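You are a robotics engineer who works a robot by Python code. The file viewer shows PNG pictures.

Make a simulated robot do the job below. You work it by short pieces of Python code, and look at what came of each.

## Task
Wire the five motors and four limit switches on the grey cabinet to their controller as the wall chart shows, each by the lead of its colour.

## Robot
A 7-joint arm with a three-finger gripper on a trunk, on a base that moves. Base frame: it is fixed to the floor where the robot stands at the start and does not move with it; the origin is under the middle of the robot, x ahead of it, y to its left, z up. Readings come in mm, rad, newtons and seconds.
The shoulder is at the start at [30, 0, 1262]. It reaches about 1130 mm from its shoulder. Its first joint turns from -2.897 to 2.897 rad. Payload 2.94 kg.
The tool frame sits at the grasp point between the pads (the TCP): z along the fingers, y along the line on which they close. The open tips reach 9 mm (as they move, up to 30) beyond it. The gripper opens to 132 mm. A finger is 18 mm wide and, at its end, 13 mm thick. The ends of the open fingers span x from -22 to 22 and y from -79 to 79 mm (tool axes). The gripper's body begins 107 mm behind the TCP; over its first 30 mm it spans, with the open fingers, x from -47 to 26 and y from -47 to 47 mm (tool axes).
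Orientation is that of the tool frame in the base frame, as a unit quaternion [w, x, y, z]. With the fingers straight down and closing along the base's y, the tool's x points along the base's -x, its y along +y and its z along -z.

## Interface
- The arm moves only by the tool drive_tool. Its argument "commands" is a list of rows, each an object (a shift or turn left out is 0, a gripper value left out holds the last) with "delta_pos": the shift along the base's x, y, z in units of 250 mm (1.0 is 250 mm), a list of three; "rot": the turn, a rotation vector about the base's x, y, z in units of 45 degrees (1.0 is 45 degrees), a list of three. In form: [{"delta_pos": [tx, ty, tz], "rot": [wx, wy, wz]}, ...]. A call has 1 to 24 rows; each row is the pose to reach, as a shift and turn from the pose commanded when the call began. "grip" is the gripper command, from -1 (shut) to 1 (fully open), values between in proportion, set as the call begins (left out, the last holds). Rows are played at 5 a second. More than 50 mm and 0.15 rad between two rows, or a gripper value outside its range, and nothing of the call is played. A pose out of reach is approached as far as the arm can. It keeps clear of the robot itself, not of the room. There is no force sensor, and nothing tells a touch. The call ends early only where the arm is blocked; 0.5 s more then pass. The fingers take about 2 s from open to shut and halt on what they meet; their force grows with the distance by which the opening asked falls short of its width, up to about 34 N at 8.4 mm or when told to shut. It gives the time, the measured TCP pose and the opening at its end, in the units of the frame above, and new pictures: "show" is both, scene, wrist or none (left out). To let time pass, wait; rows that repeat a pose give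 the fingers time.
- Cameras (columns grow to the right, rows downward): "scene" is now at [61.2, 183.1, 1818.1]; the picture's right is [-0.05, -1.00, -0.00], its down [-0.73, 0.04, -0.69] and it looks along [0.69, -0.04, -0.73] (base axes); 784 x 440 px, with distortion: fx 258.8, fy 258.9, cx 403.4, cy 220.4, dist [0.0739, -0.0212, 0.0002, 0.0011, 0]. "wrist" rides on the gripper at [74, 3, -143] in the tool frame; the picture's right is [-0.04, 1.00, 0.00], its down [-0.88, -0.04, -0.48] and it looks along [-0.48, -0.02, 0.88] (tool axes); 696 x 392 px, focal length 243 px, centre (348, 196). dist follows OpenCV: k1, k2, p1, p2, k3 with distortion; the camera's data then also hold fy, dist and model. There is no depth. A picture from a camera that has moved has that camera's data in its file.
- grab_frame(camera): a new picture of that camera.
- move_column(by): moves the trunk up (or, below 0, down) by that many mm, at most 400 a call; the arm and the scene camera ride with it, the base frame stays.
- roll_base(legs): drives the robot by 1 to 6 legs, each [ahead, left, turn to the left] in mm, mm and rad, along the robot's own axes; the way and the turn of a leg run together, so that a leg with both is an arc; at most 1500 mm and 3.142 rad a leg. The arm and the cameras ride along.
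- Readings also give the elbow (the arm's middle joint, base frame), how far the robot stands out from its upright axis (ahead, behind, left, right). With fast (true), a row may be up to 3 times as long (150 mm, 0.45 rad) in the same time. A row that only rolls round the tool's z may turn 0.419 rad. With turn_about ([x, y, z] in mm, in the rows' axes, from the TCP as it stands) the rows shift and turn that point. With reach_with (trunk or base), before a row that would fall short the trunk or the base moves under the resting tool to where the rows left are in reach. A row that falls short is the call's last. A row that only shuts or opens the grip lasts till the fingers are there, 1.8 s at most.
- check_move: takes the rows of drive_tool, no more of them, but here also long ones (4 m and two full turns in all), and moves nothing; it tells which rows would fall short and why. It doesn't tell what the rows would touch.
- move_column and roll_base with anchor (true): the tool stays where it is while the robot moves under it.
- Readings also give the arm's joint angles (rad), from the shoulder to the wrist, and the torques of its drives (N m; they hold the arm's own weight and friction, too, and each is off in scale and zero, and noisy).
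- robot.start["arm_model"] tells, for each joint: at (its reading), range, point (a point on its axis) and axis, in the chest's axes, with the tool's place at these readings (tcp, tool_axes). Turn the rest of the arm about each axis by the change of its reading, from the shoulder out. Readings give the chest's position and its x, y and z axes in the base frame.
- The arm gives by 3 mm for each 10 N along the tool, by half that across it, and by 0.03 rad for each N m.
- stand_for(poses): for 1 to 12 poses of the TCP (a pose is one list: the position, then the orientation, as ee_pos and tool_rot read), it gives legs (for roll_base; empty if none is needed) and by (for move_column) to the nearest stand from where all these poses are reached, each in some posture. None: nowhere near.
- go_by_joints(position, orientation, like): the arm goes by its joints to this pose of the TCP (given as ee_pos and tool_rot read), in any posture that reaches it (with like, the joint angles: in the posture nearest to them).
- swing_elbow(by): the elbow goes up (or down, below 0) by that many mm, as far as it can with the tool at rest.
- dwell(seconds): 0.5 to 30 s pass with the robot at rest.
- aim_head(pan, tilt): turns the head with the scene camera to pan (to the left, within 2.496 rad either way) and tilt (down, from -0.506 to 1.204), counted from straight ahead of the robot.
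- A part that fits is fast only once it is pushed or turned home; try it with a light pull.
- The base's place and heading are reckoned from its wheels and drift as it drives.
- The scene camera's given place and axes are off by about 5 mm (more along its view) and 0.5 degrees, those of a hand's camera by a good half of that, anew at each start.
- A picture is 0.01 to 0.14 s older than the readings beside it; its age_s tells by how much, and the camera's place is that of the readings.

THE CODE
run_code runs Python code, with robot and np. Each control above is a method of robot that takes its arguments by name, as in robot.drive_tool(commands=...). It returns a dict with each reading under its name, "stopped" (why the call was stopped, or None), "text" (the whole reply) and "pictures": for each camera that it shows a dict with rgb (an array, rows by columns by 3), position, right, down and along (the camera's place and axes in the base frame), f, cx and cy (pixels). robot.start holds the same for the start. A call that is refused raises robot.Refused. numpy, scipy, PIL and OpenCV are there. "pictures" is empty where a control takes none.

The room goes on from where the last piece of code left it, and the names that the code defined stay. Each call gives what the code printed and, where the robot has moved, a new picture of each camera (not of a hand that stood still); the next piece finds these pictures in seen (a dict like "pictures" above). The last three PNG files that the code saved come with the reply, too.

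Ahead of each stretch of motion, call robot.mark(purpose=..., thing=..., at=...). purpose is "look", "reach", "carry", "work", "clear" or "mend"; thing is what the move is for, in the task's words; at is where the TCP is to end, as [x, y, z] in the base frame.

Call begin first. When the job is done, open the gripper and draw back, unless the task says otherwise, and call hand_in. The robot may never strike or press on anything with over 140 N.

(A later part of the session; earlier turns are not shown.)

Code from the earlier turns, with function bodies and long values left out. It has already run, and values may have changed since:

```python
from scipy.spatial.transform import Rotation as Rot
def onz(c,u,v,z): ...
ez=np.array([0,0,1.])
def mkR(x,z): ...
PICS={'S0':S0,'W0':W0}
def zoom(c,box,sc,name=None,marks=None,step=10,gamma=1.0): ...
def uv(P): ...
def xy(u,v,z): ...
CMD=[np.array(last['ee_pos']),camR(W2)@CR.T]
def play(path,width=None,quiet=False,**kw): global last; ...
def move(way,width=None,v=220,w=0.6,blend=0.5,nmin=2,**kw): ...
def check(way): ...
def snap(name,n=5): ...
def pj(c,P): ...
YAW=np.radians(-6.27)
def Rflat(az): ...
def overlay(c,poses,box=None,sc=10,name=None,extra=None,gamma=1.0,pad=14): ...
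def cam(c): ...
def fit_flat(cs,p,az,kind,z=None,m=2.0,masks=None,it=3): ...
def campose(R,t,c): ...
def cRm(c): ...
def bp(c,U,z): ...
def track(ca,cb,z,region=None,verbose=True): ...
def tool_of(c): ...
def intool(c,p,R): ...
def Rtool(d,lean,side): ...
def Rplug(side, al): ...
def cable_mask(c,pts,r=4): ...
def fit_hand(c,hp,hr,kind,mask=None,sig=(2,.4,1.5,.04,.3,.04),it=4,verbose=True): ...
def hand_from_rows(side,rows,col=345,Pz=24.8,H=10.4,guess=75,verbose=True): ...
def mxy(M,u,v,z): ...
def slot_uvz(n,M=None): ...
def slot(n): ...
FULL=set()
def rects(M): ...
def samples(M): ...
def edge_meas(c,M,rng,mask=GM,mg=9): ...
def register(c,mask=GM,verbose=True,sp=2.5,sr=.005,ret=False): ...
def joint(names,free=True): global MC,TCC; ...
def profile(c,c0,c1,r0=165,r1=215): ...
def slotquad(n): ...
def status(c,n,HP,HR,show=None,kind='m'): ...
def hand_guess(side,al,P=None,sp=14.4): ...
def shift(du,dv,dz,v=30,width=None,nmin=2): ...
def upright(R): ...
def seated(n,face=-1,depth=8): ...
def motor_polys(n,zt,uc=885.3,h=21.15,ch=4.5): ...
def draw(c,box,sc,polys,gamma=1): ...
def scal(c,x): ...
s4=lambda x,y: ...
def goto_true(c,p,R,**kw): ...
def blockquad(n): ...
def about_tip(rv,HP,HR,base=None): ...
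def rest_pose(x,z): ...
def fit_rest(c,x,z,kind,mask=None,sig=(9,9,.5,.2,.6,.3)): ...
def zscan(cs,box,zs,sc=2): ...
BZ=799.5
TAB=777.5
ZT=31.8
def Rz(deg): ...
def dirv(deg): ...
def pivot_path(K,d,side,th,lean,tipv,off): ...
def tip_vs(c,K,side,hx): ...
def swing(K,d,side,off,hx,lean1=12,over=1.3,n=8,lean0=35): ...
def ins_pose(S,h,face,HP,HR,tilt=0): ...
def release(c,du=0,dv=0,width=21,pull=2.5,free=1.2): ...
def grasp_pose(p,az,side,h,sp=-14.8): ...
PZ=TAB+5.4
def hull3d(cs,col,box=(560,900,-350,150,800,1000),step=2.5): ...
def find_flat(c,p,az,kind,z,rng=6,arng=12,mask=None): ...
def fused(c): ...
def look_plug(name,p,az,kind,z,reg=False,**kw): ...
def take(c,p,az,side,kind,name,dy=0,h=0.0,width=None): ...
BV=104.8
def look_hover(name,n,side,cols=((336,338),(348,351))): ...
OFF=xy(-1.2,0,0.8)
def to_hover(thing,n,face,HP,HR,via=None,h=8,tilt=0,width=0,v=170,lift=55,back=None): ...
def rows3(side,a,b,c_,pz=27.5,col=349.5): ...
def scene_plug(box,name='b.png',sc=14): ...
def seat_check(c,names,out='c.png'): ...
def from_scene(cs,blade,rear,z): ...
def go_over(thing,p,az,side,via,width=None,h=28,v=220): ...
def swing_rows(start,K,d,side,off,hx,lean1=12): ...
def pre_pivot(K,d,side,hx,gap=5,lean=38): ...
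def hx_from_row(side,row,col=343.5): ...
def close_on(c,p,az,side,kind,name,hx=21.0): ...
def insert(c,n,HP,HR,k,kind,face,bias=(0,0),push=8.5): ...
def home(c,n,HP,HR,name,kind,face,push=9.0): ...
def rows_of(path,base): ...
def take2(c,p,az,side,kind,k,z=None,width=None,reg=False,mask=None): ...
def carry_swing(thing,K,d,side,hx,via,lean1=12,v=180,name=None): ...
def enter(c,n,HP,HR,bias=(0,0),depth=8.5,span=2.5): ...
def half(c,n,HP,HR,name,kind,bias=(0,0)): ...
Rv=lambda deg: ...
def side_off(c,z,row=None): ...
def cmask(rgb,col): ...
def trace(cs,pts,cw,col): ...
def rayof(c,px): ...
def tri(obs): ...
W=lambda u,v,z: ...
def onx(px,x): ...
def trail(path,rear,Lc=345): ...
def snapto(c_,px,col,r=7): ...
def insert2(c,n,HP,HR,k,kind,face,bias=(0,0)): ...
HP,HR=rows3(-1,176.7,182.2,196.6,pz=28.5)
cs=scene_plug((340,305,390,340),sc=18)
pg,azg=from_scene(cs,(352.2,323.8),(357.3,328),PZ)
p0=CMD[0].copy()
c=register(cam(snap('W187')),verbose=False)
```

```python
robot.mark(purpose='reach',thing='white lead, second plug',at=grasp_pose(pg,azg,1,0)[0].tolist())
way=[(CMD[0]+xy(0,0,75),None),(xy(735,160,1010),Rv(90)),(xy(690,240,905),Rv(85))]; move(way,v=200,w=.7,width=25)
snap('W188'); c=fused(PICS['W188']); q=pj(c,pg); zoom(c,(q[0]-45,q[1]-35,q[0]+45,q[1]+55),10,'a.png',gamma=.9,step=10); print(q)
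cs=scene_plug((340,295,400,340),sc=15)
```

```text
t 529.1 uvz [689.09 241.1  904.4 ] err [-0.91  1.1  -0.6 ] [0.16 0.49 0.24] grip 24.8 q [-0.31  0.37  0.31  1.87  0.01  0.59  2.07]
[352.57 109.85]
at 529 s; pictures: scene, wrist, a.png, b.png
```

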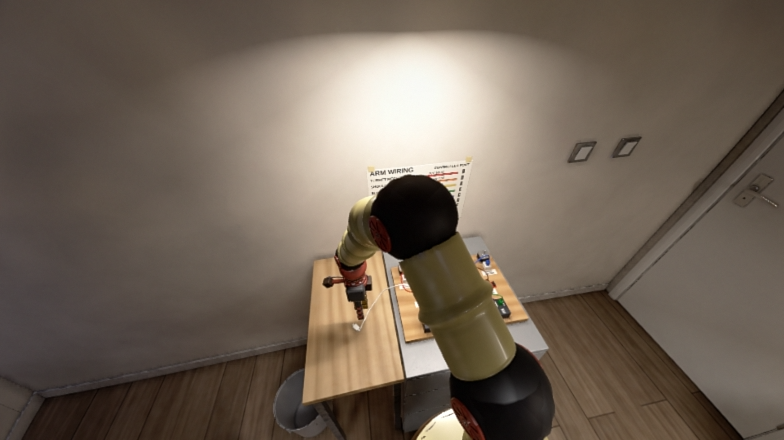

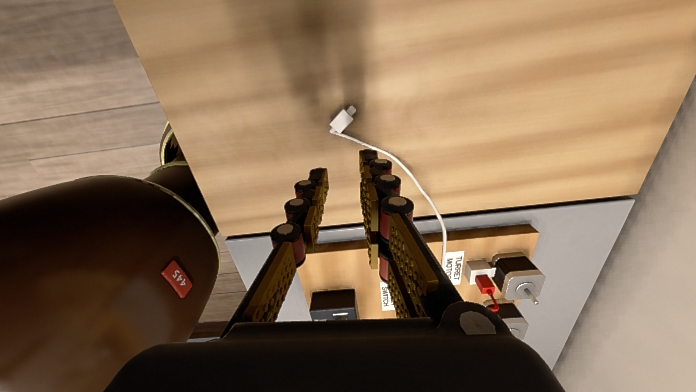

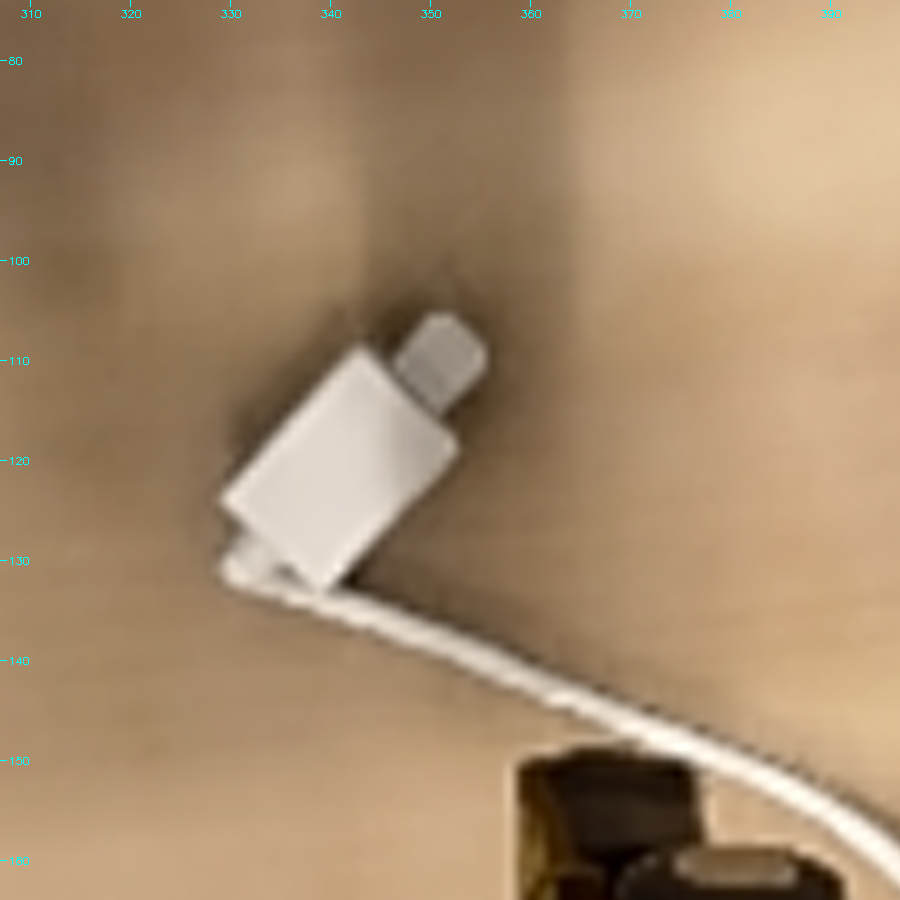

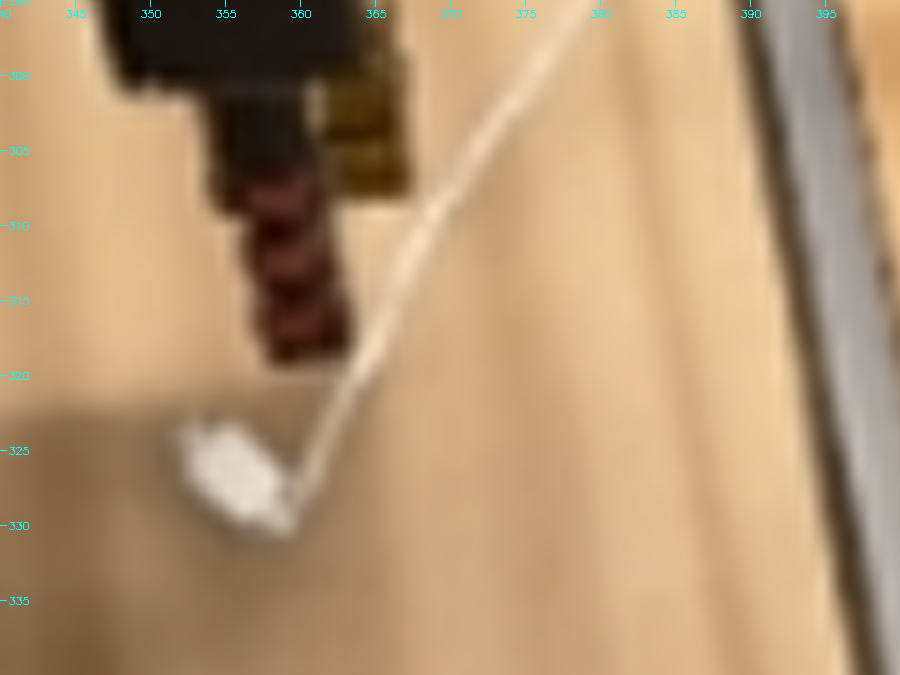

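```python
p0_=onz(c,347.8,113.5,PZ+5.4); p1_=onz(c,333.8,128.3,PZ+5.4); a0=np.arctan2(*(p0_-p1_)[[1,0]]); pg,azg=find_flat(c,np.r_[p0_[:2],PZ],a0,'s',PZ,rng=3,arng=6)
print(uv(pg),np.degrees(azg-YAW)); Rf=Rflat(azg)
for px in[(330.5,131),(340,134.5),(355,140.5),(370,147),(385,153.5)]: print((onz(c,*px,PZ-1)-pg)@Rf)
az1=azg+np.radians(5); d=Rflat(az1)[:,0]; Q=pg-Rf[:,0]*24
def swpose(az,h,r=32.5,y=0.):
    dd=Rflat(az); q=Q+dd[:,0]*r+dd[:,1]*y; q[2]=TAB+h+ZT; return q-OFF,mkR(dd[:,0],-ez)
g,Rg=swpose(az1,18,y=-2.0); robot.mark(purpose='reach',thing='white lead, second plug',at=swpose(az1,2)[0].tolist())
check([(g+25*ez,Rg),(g,Rg)]); move([(g+25*ez,Rg),(g,Rg)],v=130,w=.7)
snap('W189'); c=fused(PICS['W189']); t,Rt=tool_of(c)
pg,azg=find_flat(c,pg,azg,'s',PZ,rng=4,arng=0); print(uv(pg),np.degrees(azg-YAW),intool(c,pg,Rflat(azg))[0])
zoom(c,(300,140,420,250),8,'a.png',gamma=.8,step=10);
```

```text
[695.59 273.63 782.9 ] 38.47128814326116
[-26.81   0.23  -1.  ]
[-22.34  -9.84  -1.  ]
[-15.54 -26.38  -1.  ]
[ -8.98 -43.73  -1.  ]
[ -2.25 -61.52  -1.  ]
every row is in reach
t 531.2 uvz [702.64 278.91 827.3 ] err [-0.32 -0.7   0.8 ] [-0.04  0.36  0.36] grip 24.8 q [-0.37  0.53  0.36  1.75  0.01  0.5   2.85]
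[695.71 273.15 782.9 ] 38.267161476902636 [-8.85  0.28 44.67]
at 531 s; pictures: scene, wrist, a.png
```

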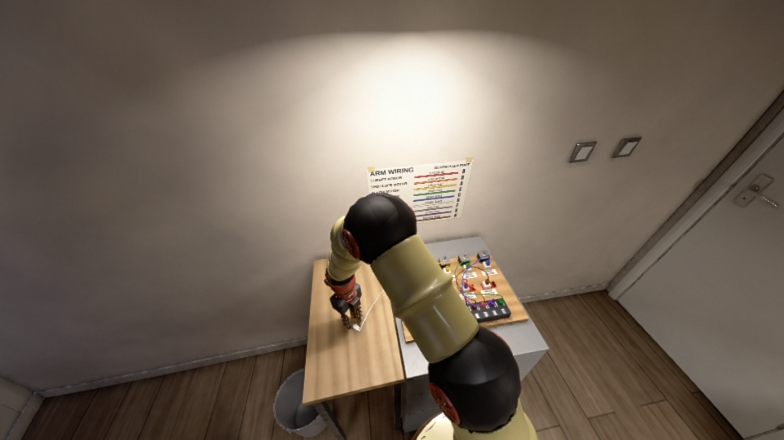

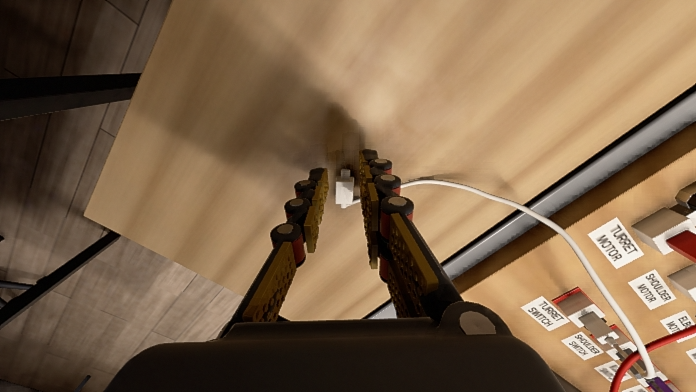

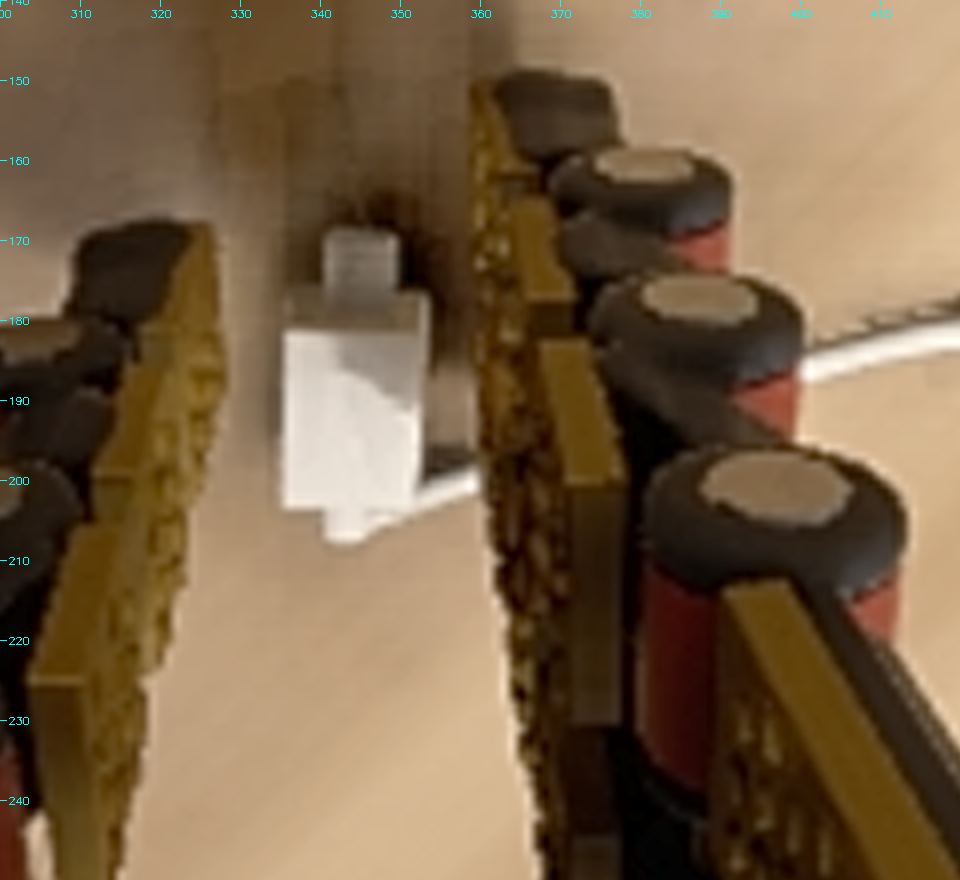

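```python
Q=pg-Rflat(azg)[:,0]*24
robot.mark(purpose='work',thing='white plug swivelled in line with its cable',at=swpose(YAW+np.radians(135),2)[0].tolist())
a_s=az1; rows=[swpose(a_s,10,y=-2),swpose(a_s,3.5,y=-1.5),swpose(a_s+.04,2,y=0)]
n=12
for k in range(1,n+1):
    f=k/n; rows.append(swpose(a_s+.04+(YAW+np.radians(135)-a_s-.04)*f,2,r=32.5-5*f,y=min(4,1.5*k)))
print([round(Rot.from_matrix(b[1]@a[1].T).magnitude(),3) for a,b in zip(rows,rows[1:])])
play(rows)
snap('W190'); c=fused(PICS['W190']); zoom(c,(300,140,420,250),8,'a.png',gamma=.8,step=10);
```

```text
[0.0, 0.04, 0.13, 0.13, 0.13, 0.13, 0.13, 0.13, 0.13, 0.13, 0.13, 0.13, 0.13, 0.13]
t 534.7 uvz [653.31 274.69 811.5 ] err [-2.49 -0.21  1.  ] [-0.18  0.18  0.19] grip 24.8 q [-0.41  0.47  0.43  1.84  0.    0.4   1.3 ]
at 535 s; pictures: scene, wrist, a.png
```

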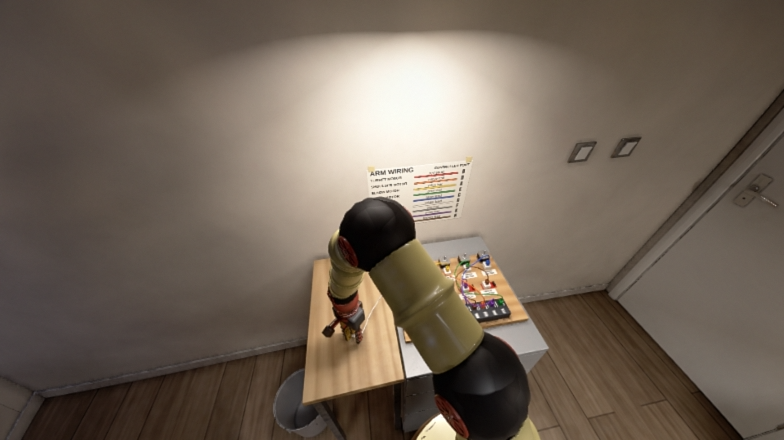

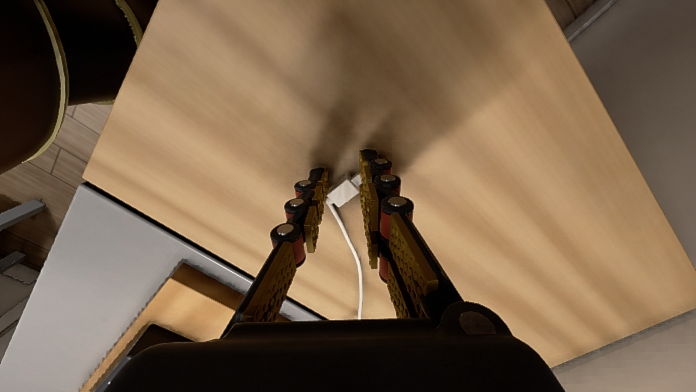

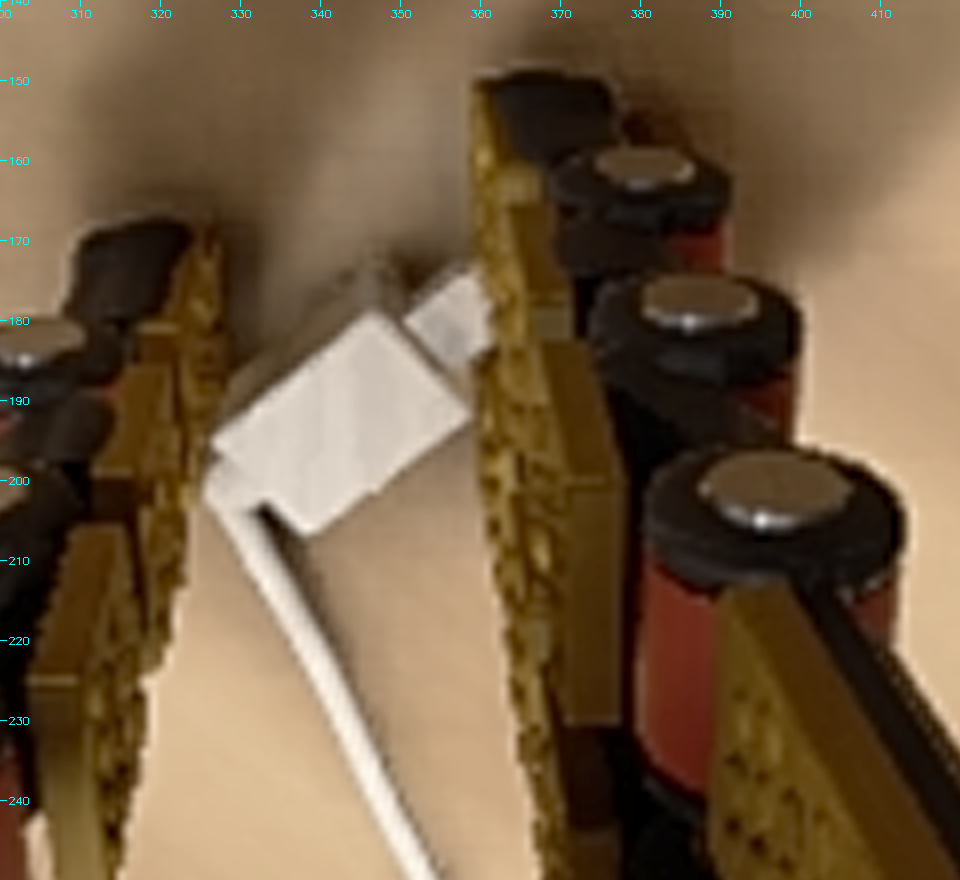

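```python
cA_=onz(c,352.8,185.2,PZ+5.4); cB_=onz(c,332.5,201,PZ+5.4); a0=np.arctan2(*(cA_-cB_)[[1,0]]); pg=np.r_[cA_[:2],PZ]; azg=a0
print(uv(pg),np.degrees(azg-YAW),np.linalg.norm(cA_-cB_)); Rf=Rflat(azg)
for px in[(327,201),(335,213),(343,228),(354,249),(360,280)]: print((onz(c,*px,PZ-1)-pg)@Rf)
g,Rg=grasp_pose(pg,azg,1,15,sp=6.5-1.0); g=g-OFF
robot.mark(purpose='reach',thing='white plug, by its front half',at=(g-15*ez).tolist())
move([(CMD[0]+14*ez,None),(g,Rg)],v=60,w=.7,blend=.3)
snap('W191'); c=fused(PICS['W191']); pg,azg=find_flat(c,pg,azg,'s',PZ,rng=4,arng=12); print(uv(pg),np.degrees(azg-YAW),intool(c,pg,Rflat(azg))[0])
overlay(c,[(pg,Rflat(azg),'s')],sc=7,pad=22,name='a.png',gamma=.9);
```

```text
[661.1  277.51 782.9 ] 83.66811444874448 21.033590715370444
[-27.15   0.55  -1.  ]
[-30.01 -12.29  -1.  ]
[-35.13 -28.21  -1.  ]
[-43.08 -52.37  -1.  ]
[-64.13 -86.35  -1.  ]
t 537.0 uvz [661.84 277.64 824.9 ] err [-0.35  1.13  1.4 ] [0.08 0.24 0.1 ] grip 24.8 q [-0.4   0.45  0.43  1.82  0.01  0.43  2.18]
[661.15 277.78 782.9 ] 82.74823770743926 [ 0.41  0.27 41.96]
at 537 s; pictures: scene, wrist, a.png
```

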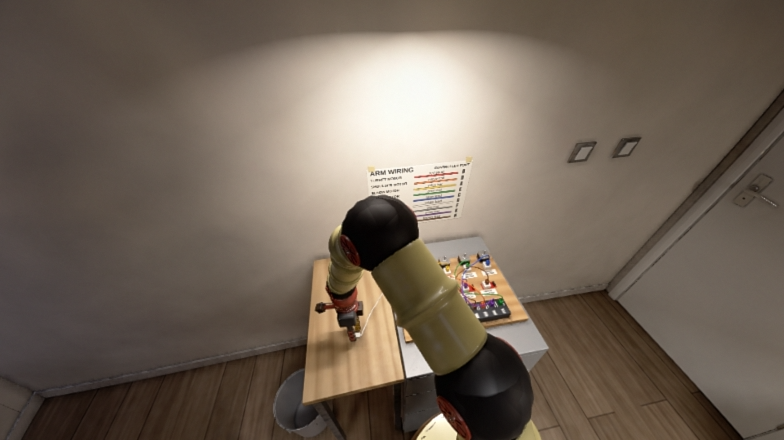

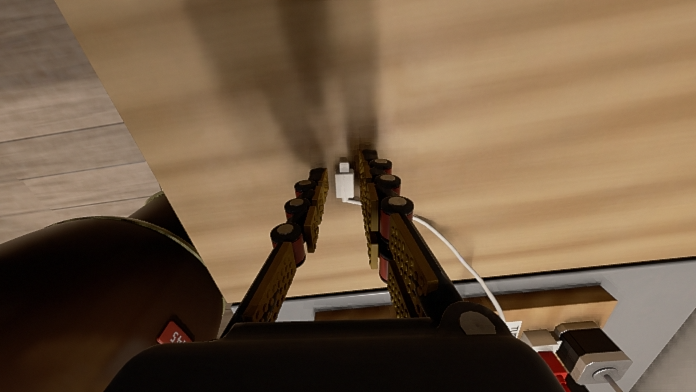

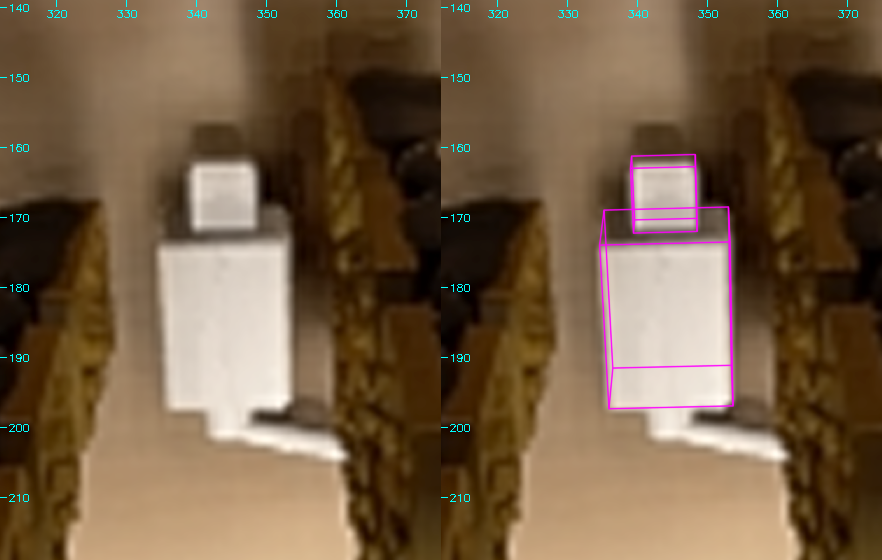

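```python
g,Rg=grasp_pose(pg,azg,1,0.8,sp=6.5-2.4); g,Rg=goto_true(c,g,Rg)
move([(g,Rg)],v=45,nmin=3,quiet=True); play([(CMD[0].copy(),CMD[1])],width=11.5)
assert 14.3<last['grip_width']<16.5
az2=YAW+np.radians(126); p2=xy(645,272,PZ)+Rflat(az2)[:,0]*27.4
g2,R2=grasp_pose(p2,az2,1,0.8,sp=6.5-2.4); g2[2]=CMD[0][2]; g2[:2]-=OFF[:2]
robot.mark(purpose='carry',thing='white plug, laid in line with its cable',at=g2.tolist())
move([(CMD[0]+(g2-CMD[0])*.25+7*ez,None),(g2+7*ez,R2),(g2,R2)],v=60,w=.7,quiet=True)
play([(CMD[0].copy(),CMD[1])],width=24)
if last['grip_width']<22: play([(CMD[0].copy(),CMD[1])]*2)
snap('W192'); c=fused(PICS['W192']); t,Rt=tool_of(c); pg=t+Rt[:,0]*2.4; pg[2]=PZ; pg,azg=find_flat(c,pg,az2,'s',PZ,rng=4,arng=12); print(uv(pg),np.degrees(azg-YAW),intool(c,pg,Rflat(azg))[0])
overlay(c,[(pg,Rflat(azg),'s')],sc=7,pad=22,name='a.png',gamma=.9);
```

```text
t 539.6 uvz [658.89 275.21 811.1 ] err [-3.21  0.62  2.36] [-0.15  0.24 -0.03] grip 15.5 q [-0.4   0.47  0.44  1.82 -0.01  0.41  2.21]
t 542.8 uvz [630.65 292.32 809.8 ] err [-0.86  0.1   1.06] [-0.21  0.09 -0.24] grip 24.7 q [-0.46  0.46  0.46  1.85 -0.01  0.37  1.53]
[626.09 293.91 782.9 ] 134.2620292101722 [ 3.89 -1.96 26.93]
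at 543 s; pictures: scene, wrist, a.png
```

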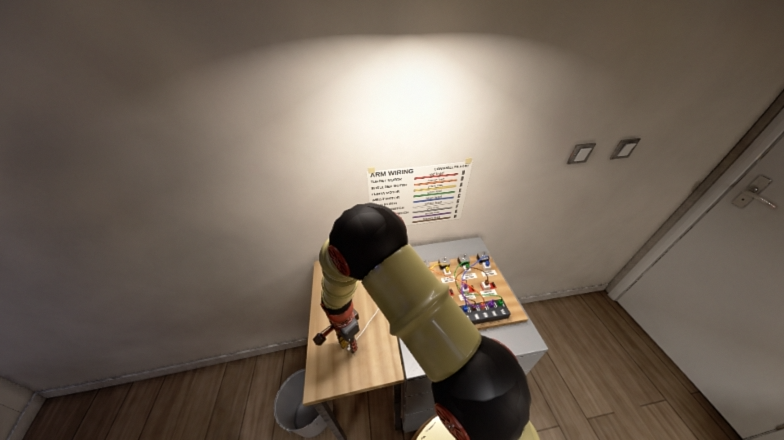

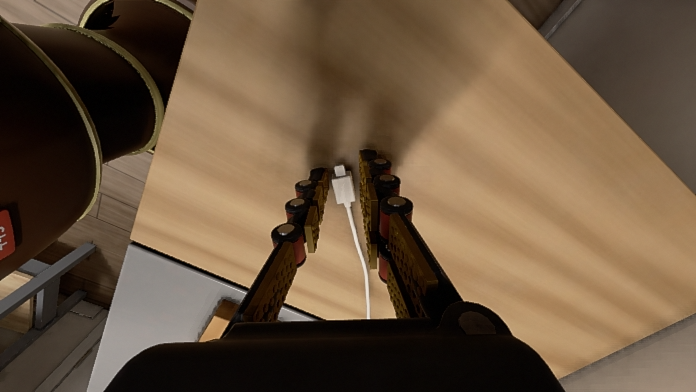

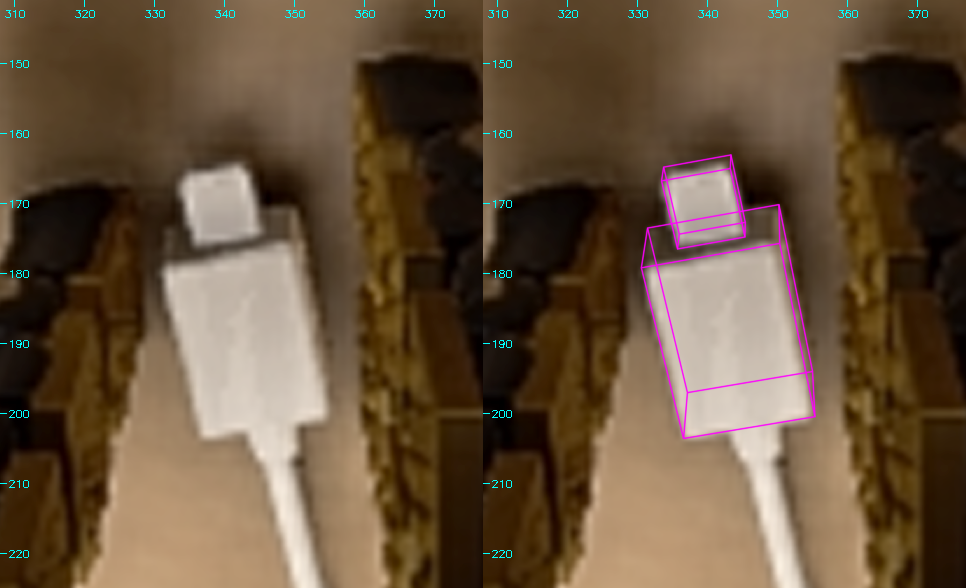

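```python
robot.mark(purpose='reach',thing='white lead, second plug',at=grasp_pose(pg,azg,1,0)[0].tolist())
hx=take2(c,pg,azg,1,'s',193)
```

```text
low look [626.72 292.77 782.9 ] az 134.6 [19.49  0.55 29.7 ]
last step [ 1.37 -0.67 -3.56]
t 545.3 uvz [641.96 279.08 808.2 ] err [-1.67  0.65  0.55] [0.01 0.17 0.28] grip 15.2 q [-0.42  0.46  0.47  1.84  0.    0.37  1.32]
edges col 343.5: 148.6(12) 153.2(59) 154.5(116) 155.7(28) 156.7(18)
hx 20.6 [0.87, -22.46, -19.67, -8.57]
at 545 s; pictures: scene, wrist, a.png
```

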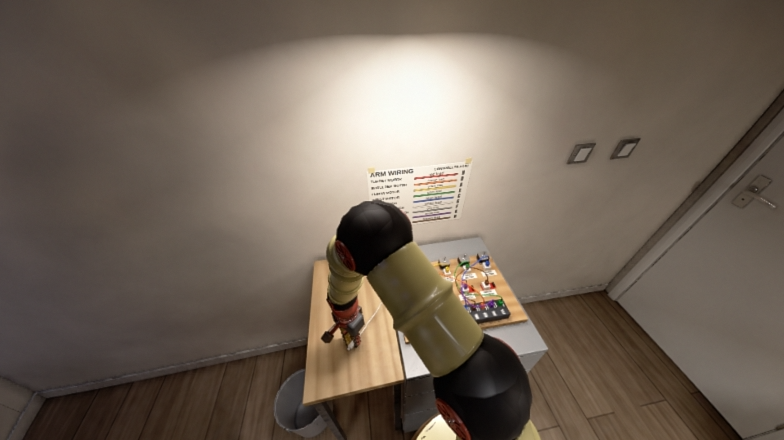

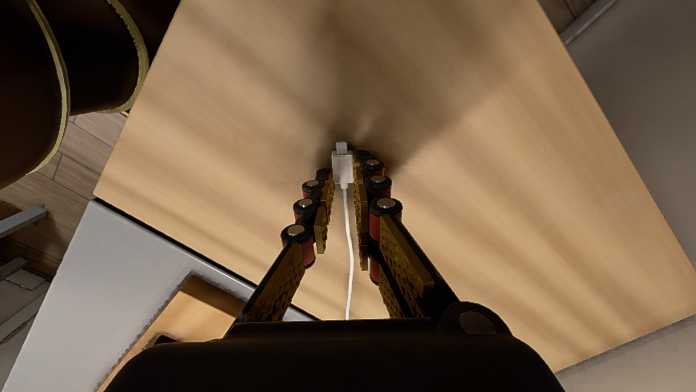

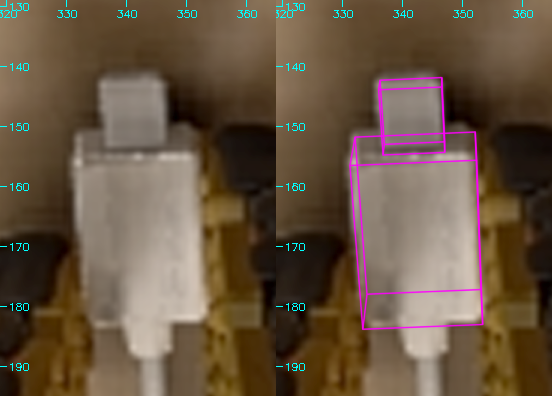

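```python
carry_swing('white lead, second plug',xy(615,BV+1.0,BZ-4),dirv(255),1,hx+.5,[(CMD[0]+xy(2,-3,30),None),(xy(620,200,865),Rv(205))],lean1=8,name='W195')
cs=scene_plug((385,245,505,345),sc=9)
```

```text
every row is in reach
t 552.7 uvz [615.73 110.41 843.7 ] err [-1.53  0.67 -0.45] [-0.09 -0.13 -0.05] grip 15.2 q [-0.01 -0.08  1.02  1.79  0.35  0.39 -1.51]
edges col 337.0: 157.7(18) 166.4(85) 167.6(41) 168.7(20) 172.7(23) 174.6(30) 180.1(19) 181.6(115)
edges col 349.5: 154.4(33) 157.2(36) 158.8(15) 165.9(19) 179.3(24) 181.1(91) 182.9(16)
at 553 s; pictures: scene, wrist, a.png, b.png
```

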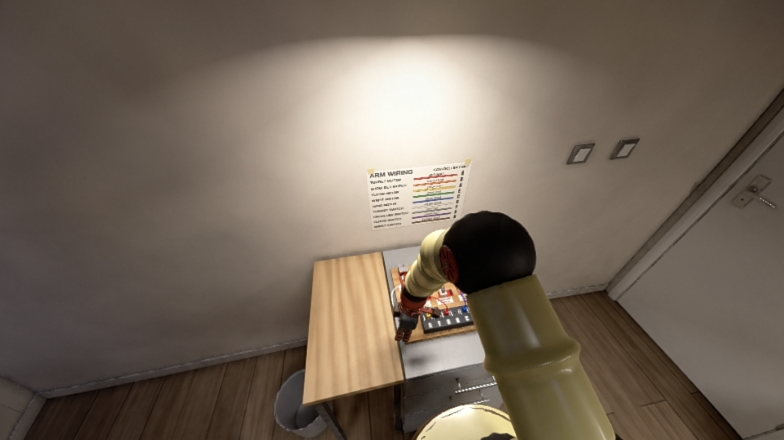

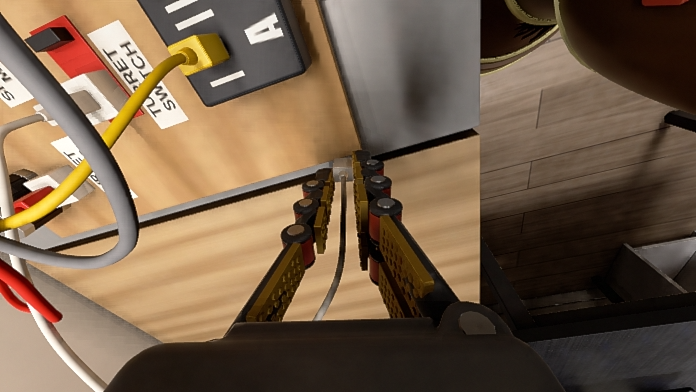

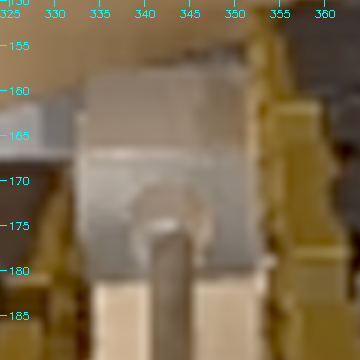

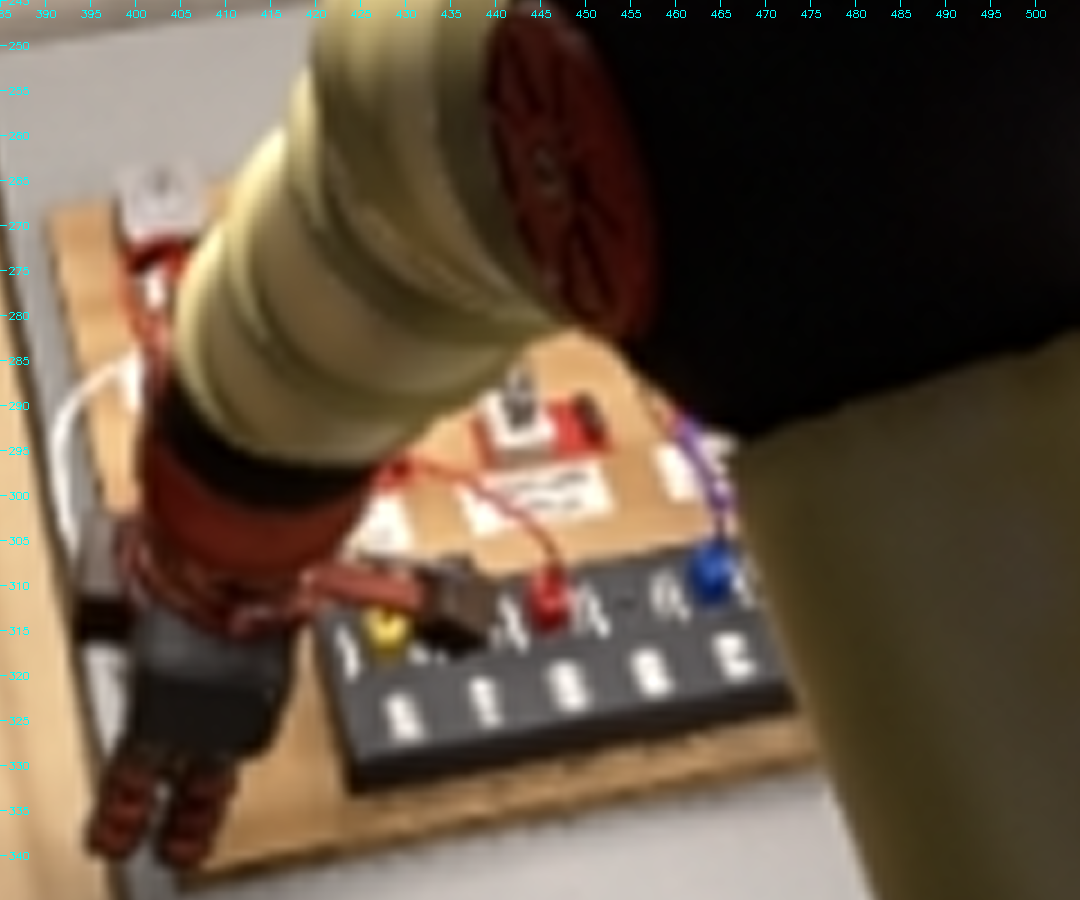

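```python
HP,HR=rows3(1,157.2,166.0,180.7,pz=28.8)
g,Rg=ins_pose(slot('G'),8,-1,HP,HR,0); print(uv(g),Rg); gk=g-OFF
robot.mark(purpose='carry',thing='white lead, plug to port G',at=(gk-16*ez).tolist())
way=[(CMD[0]+xy(-6,14,50),None),(xy(615,130,1045),Rg),(xy(645,-10,1075),Rg),(xy(655,-76,1060),Rg),(xy(655,-74,1005),Rg)]; check(way); move(way,v=170,w=.6,width=0)
c=register(cam(snap('W196')),verbose=False); profile(c,336,338,150,190); profile(c,348,351,150,190)
cs=scene_plug((395,245,505,335),sc=10)
```

```text
P x,z, swing [ 6.73 28.43 91.35] res [ 0.47  1.72 -2.24 -0.53  0.41] tip [ 6.2   0.   50.82]
[653.99 -84.76 892.35] [[-0.11 -0.99 -0.  ]
 [-0.99  0.11 -0.02]
 [ 0.02  0.   -1.  ]]
every row is in reach
t 556.4 uvz [ 652.74  -74.46 1005.8 ] err [-2.26 -0.46  0.8 ] [ 0.07 -0.24 -0.37] grip 15.2 q [ 0.32 -0.15  0.72  1.78 -0.03  0.78 -1.76]
edges col 337.0: 157.6(42) 165.1(12) 166.4(67) 167.6(23) 168.6(32) 169.8(13) 172.5(20) 174.5(19) 180.2(19) 181.6(76) 187.5(25) 188.7(29)
edges col 349.5: 150.6(15) 156.7(29) 160.4(15) 165.1(12) 166.6(85) 181.6(114) 184.5(138) 186.5(135)
at 556 s; pictures: scene, wrist, b.png
```

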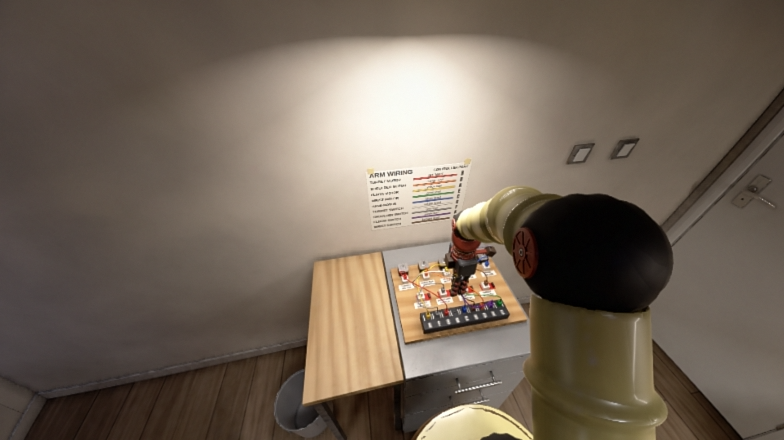

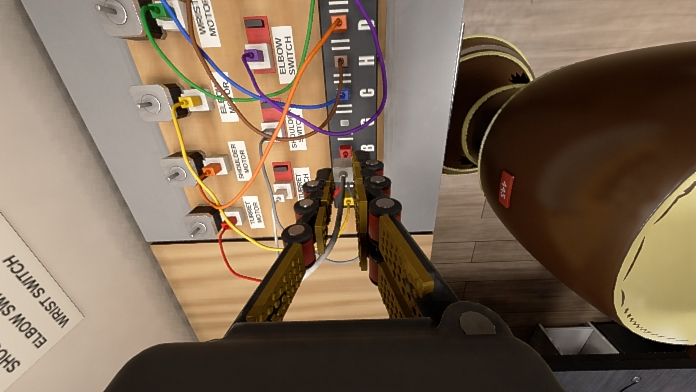

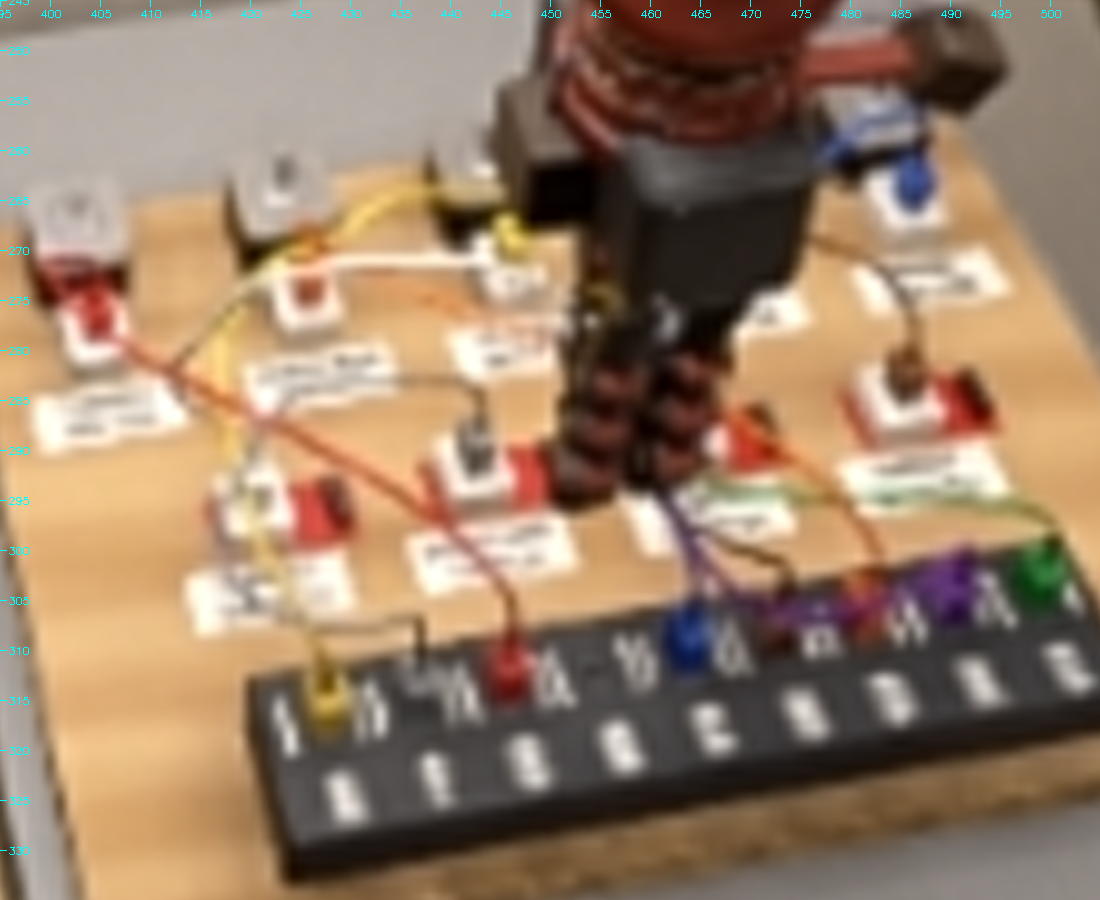

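```python
for nm,px in[('purple',(362,128.5)),('purple',(345,134)),('purple',(325,132)),('purple',(305,124)),('brown',(322,123)),('brown',(295,138))]:
    print(nm,px,[np.round(uv(onz(c,*px,z))).astype(int).tolist() for z in(905,925,945)])
c173=register(cam(PICS['W173']),verbose=False)
trace(c,np.round([snapto(c,p,'purple',3) for p in[(375,113),(362,128.5),(345,134),(325,132),(305,124)]]),c173,'purple')
trace(c,np.round([snapto(c,p,'purple',3) for p in[(375,113),(362,128.5),(345,134),(325,132),(305,124)]]),register(cam(PICS['W182']),verbose=False),'purple')
zoom(c,(270,70,400,200),7,'a.png',gamma=.8,step=10);
```

```text
purple (362, 128.5) [[635, -98, 905], [635, -102, 925], [636, -106, 945]]
purple (345, 134) [[652, -93, 905], [651, -98, 925], [651, -102, 945]]
purple (325, 132) [[672, -96, 905], [670, -101, 925], [668, -105, 945]]
purple (305, 124) [[691, -105, 905], [687, -109, 925], [684, -112, 945]]
brown (322, 123) [[674, -105, 905], [672, -109, 925], [669, -112, 945]]
brown (295, 138) [[703, -92, 905], [698, -96, 925], [694, -101, 945]]
purple [376. 114.] [[624, -116, 935]]
purple [362. 127.] [[636, -106, 937]]
purple [345. 133.] [[651, -102, 939]]
purple [326. 132.] [[675, -87, 860], [668, -103, 937]]
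purple [306. 123.] [[685, -110, 930]]
purple [376. 114.] [[624, -116, 936]]
purple [362. 127.] [[636, -106, 940], [637, -110, 957]]
purple [345. 133.] [[651, -102, 942]]
purple [326. 132.] []
purple [306. 123.] []
at 556 s; pictures: a.png
```

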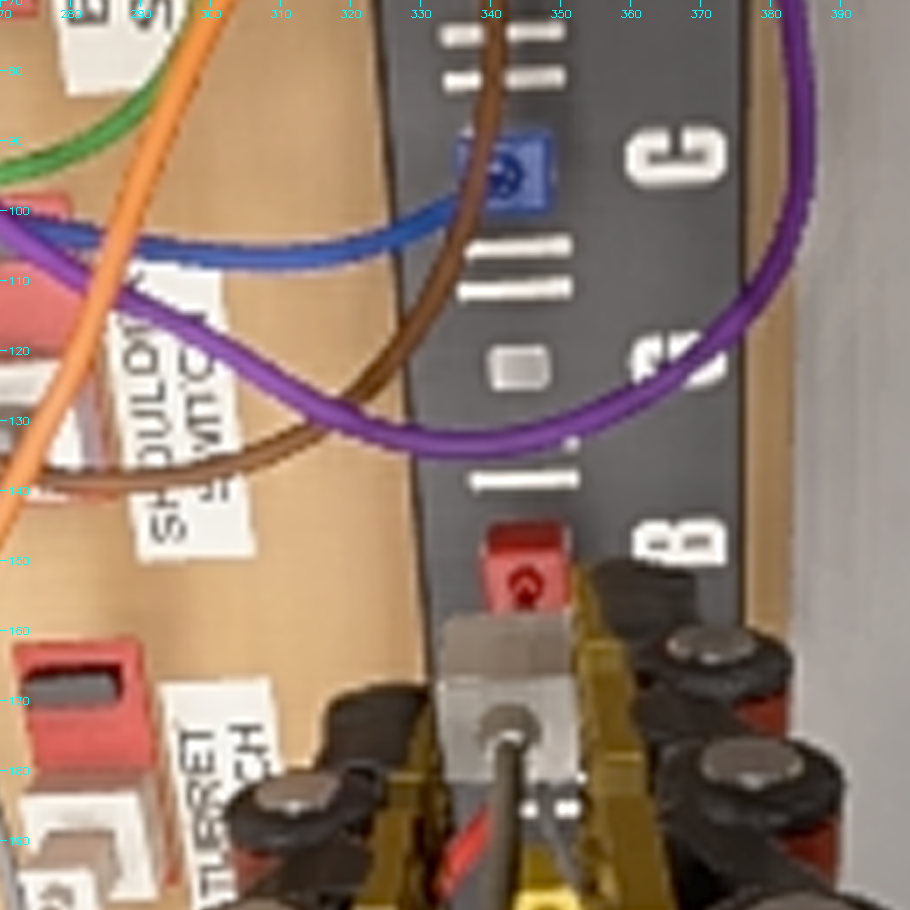

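```python
HP,HR=rows3(1,157.0,166.2,181.0,pz=28.8)
g,Rg=ins_pose(slot('G'),8,-1,HP,HR,0); gk=g-OFF
move([(xy(656,-75,945),Rg),(gk+xy(1,1,22),Rg),(gk+xy(1,0,0),Rg)],v=110,blend=.4)
c=look_hover('W197','G',1)
```

```text
P x,z, swing [ 6.7  28.34 90.41] res [ 0.59  2.04 -2.7  -0.65  0.4 ] tip [ 6.53  0.   50.74]
t 559.0 uvz [654.71 -86.01 893.9 ] err [-1.48 -0.75  2.32] [ 0.03 -0.43 -0.21] grip 15.2 q [ 0.35  0.01  0.84  1.74 -0.01  0.55 -1.81]
reg n 168 med px 0.15 corr [-1.29 -1.33 -0.67] [0.18 0.04 0.05]
edges col 337.0: 153.6(12) 157.5(108) 166.4(41) 167.4(17) 168.3(40) 169.5(133) 170.9(32) 173.8(45) 175.5(128) 176.9(23) 180.2(18) 181.6(91)
edges col 349.5: 153.1(17) 154.4(70) 155.6(40) 157.3(72) 158.8(21) 164.3(14) 166.1(55) 167.7(34) 170.5(35) 172.4(88) 173.8(22) 181.5(98) 183.5(12) 187.5(19)
at 559 s; pictures: scene, wrist, a.png
```

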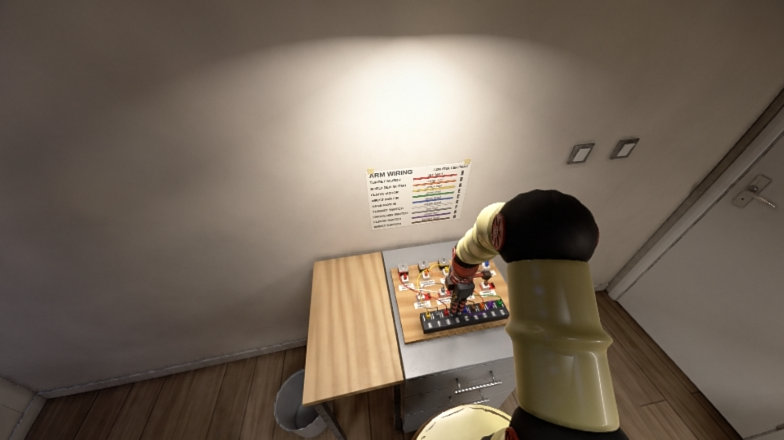

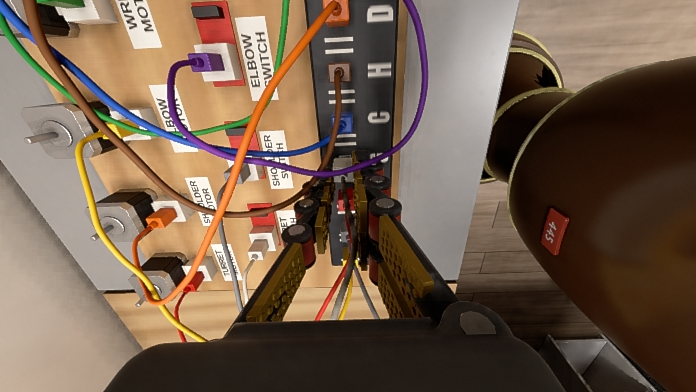

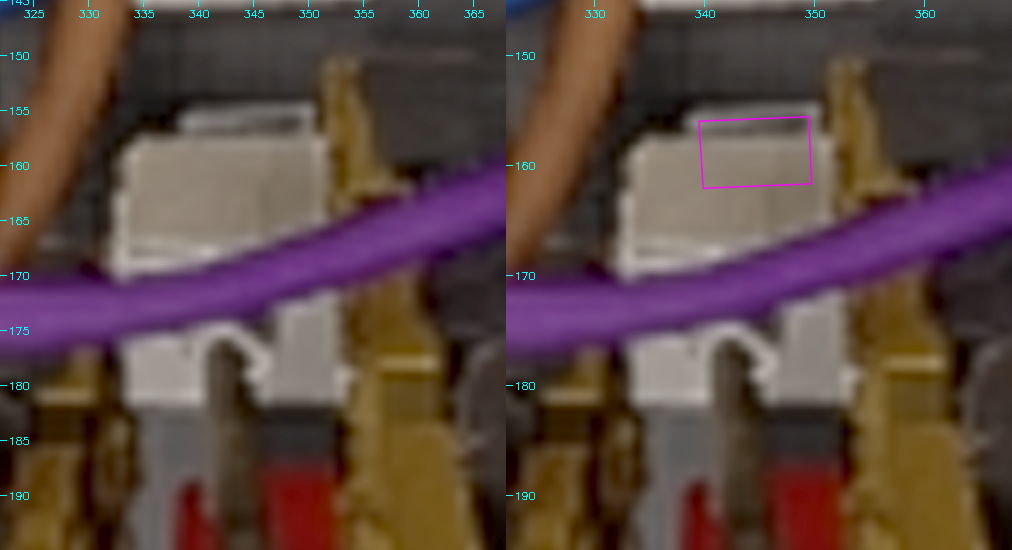

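```python
HP,HR=rows3(1,157.2,166.6,181.1,pz=28.8)
c=insert2(c,'G',HP,HR,198,'s',-1)
zoom(c,(270,120,430,330),5,'b.png',gamma=.6,step=10);
```

```text
P x,z, swing [ 6.47 28.44 90.19] res [ 0.47  1.6  -2.13 -0.51  0.32] tip [ 6.4   0.   50.84]
tip-slot uvz [ 0.81 -1.25  7.86] tilt u,v deg 0.3 -0.0 twist -0.2 tool-cmd [-1.67 -1.55  0.78]
half [-1.88, -15.66, -19.15, -10.15]
edges col 349.5: 156.4(107) 157.9(26) 159.5(18) 165.6(40) 167.4(24) 170.1(22) 171.8(74) 173.6(18) 180.7(55) 182.5(143) 184.6(143)
tip-slot uvz [-0.16  0.43 -3.19] tilt u,v deg -0.0 0.2 twist 0.1 tool-cmd [-1.53 -1.29  6.11]
home [-0.03, -8.6, -12.95, -7.88]
edges col 349.5: 156.4(93) 159.6(22) 166.0(28) 167.7(27) 170.6(19) 172.6(60) 174.6(17) 181.4(97) 184.5(160)
tip-slot uvz [-0.07  0.27 -7.31] tilt u,v deg -0.0 -0.3 twist 0.0 tool-cmd [-1.43 -1.06 11.44]
at 562 s; pictures: scene, wrist, a.png, b.png
```

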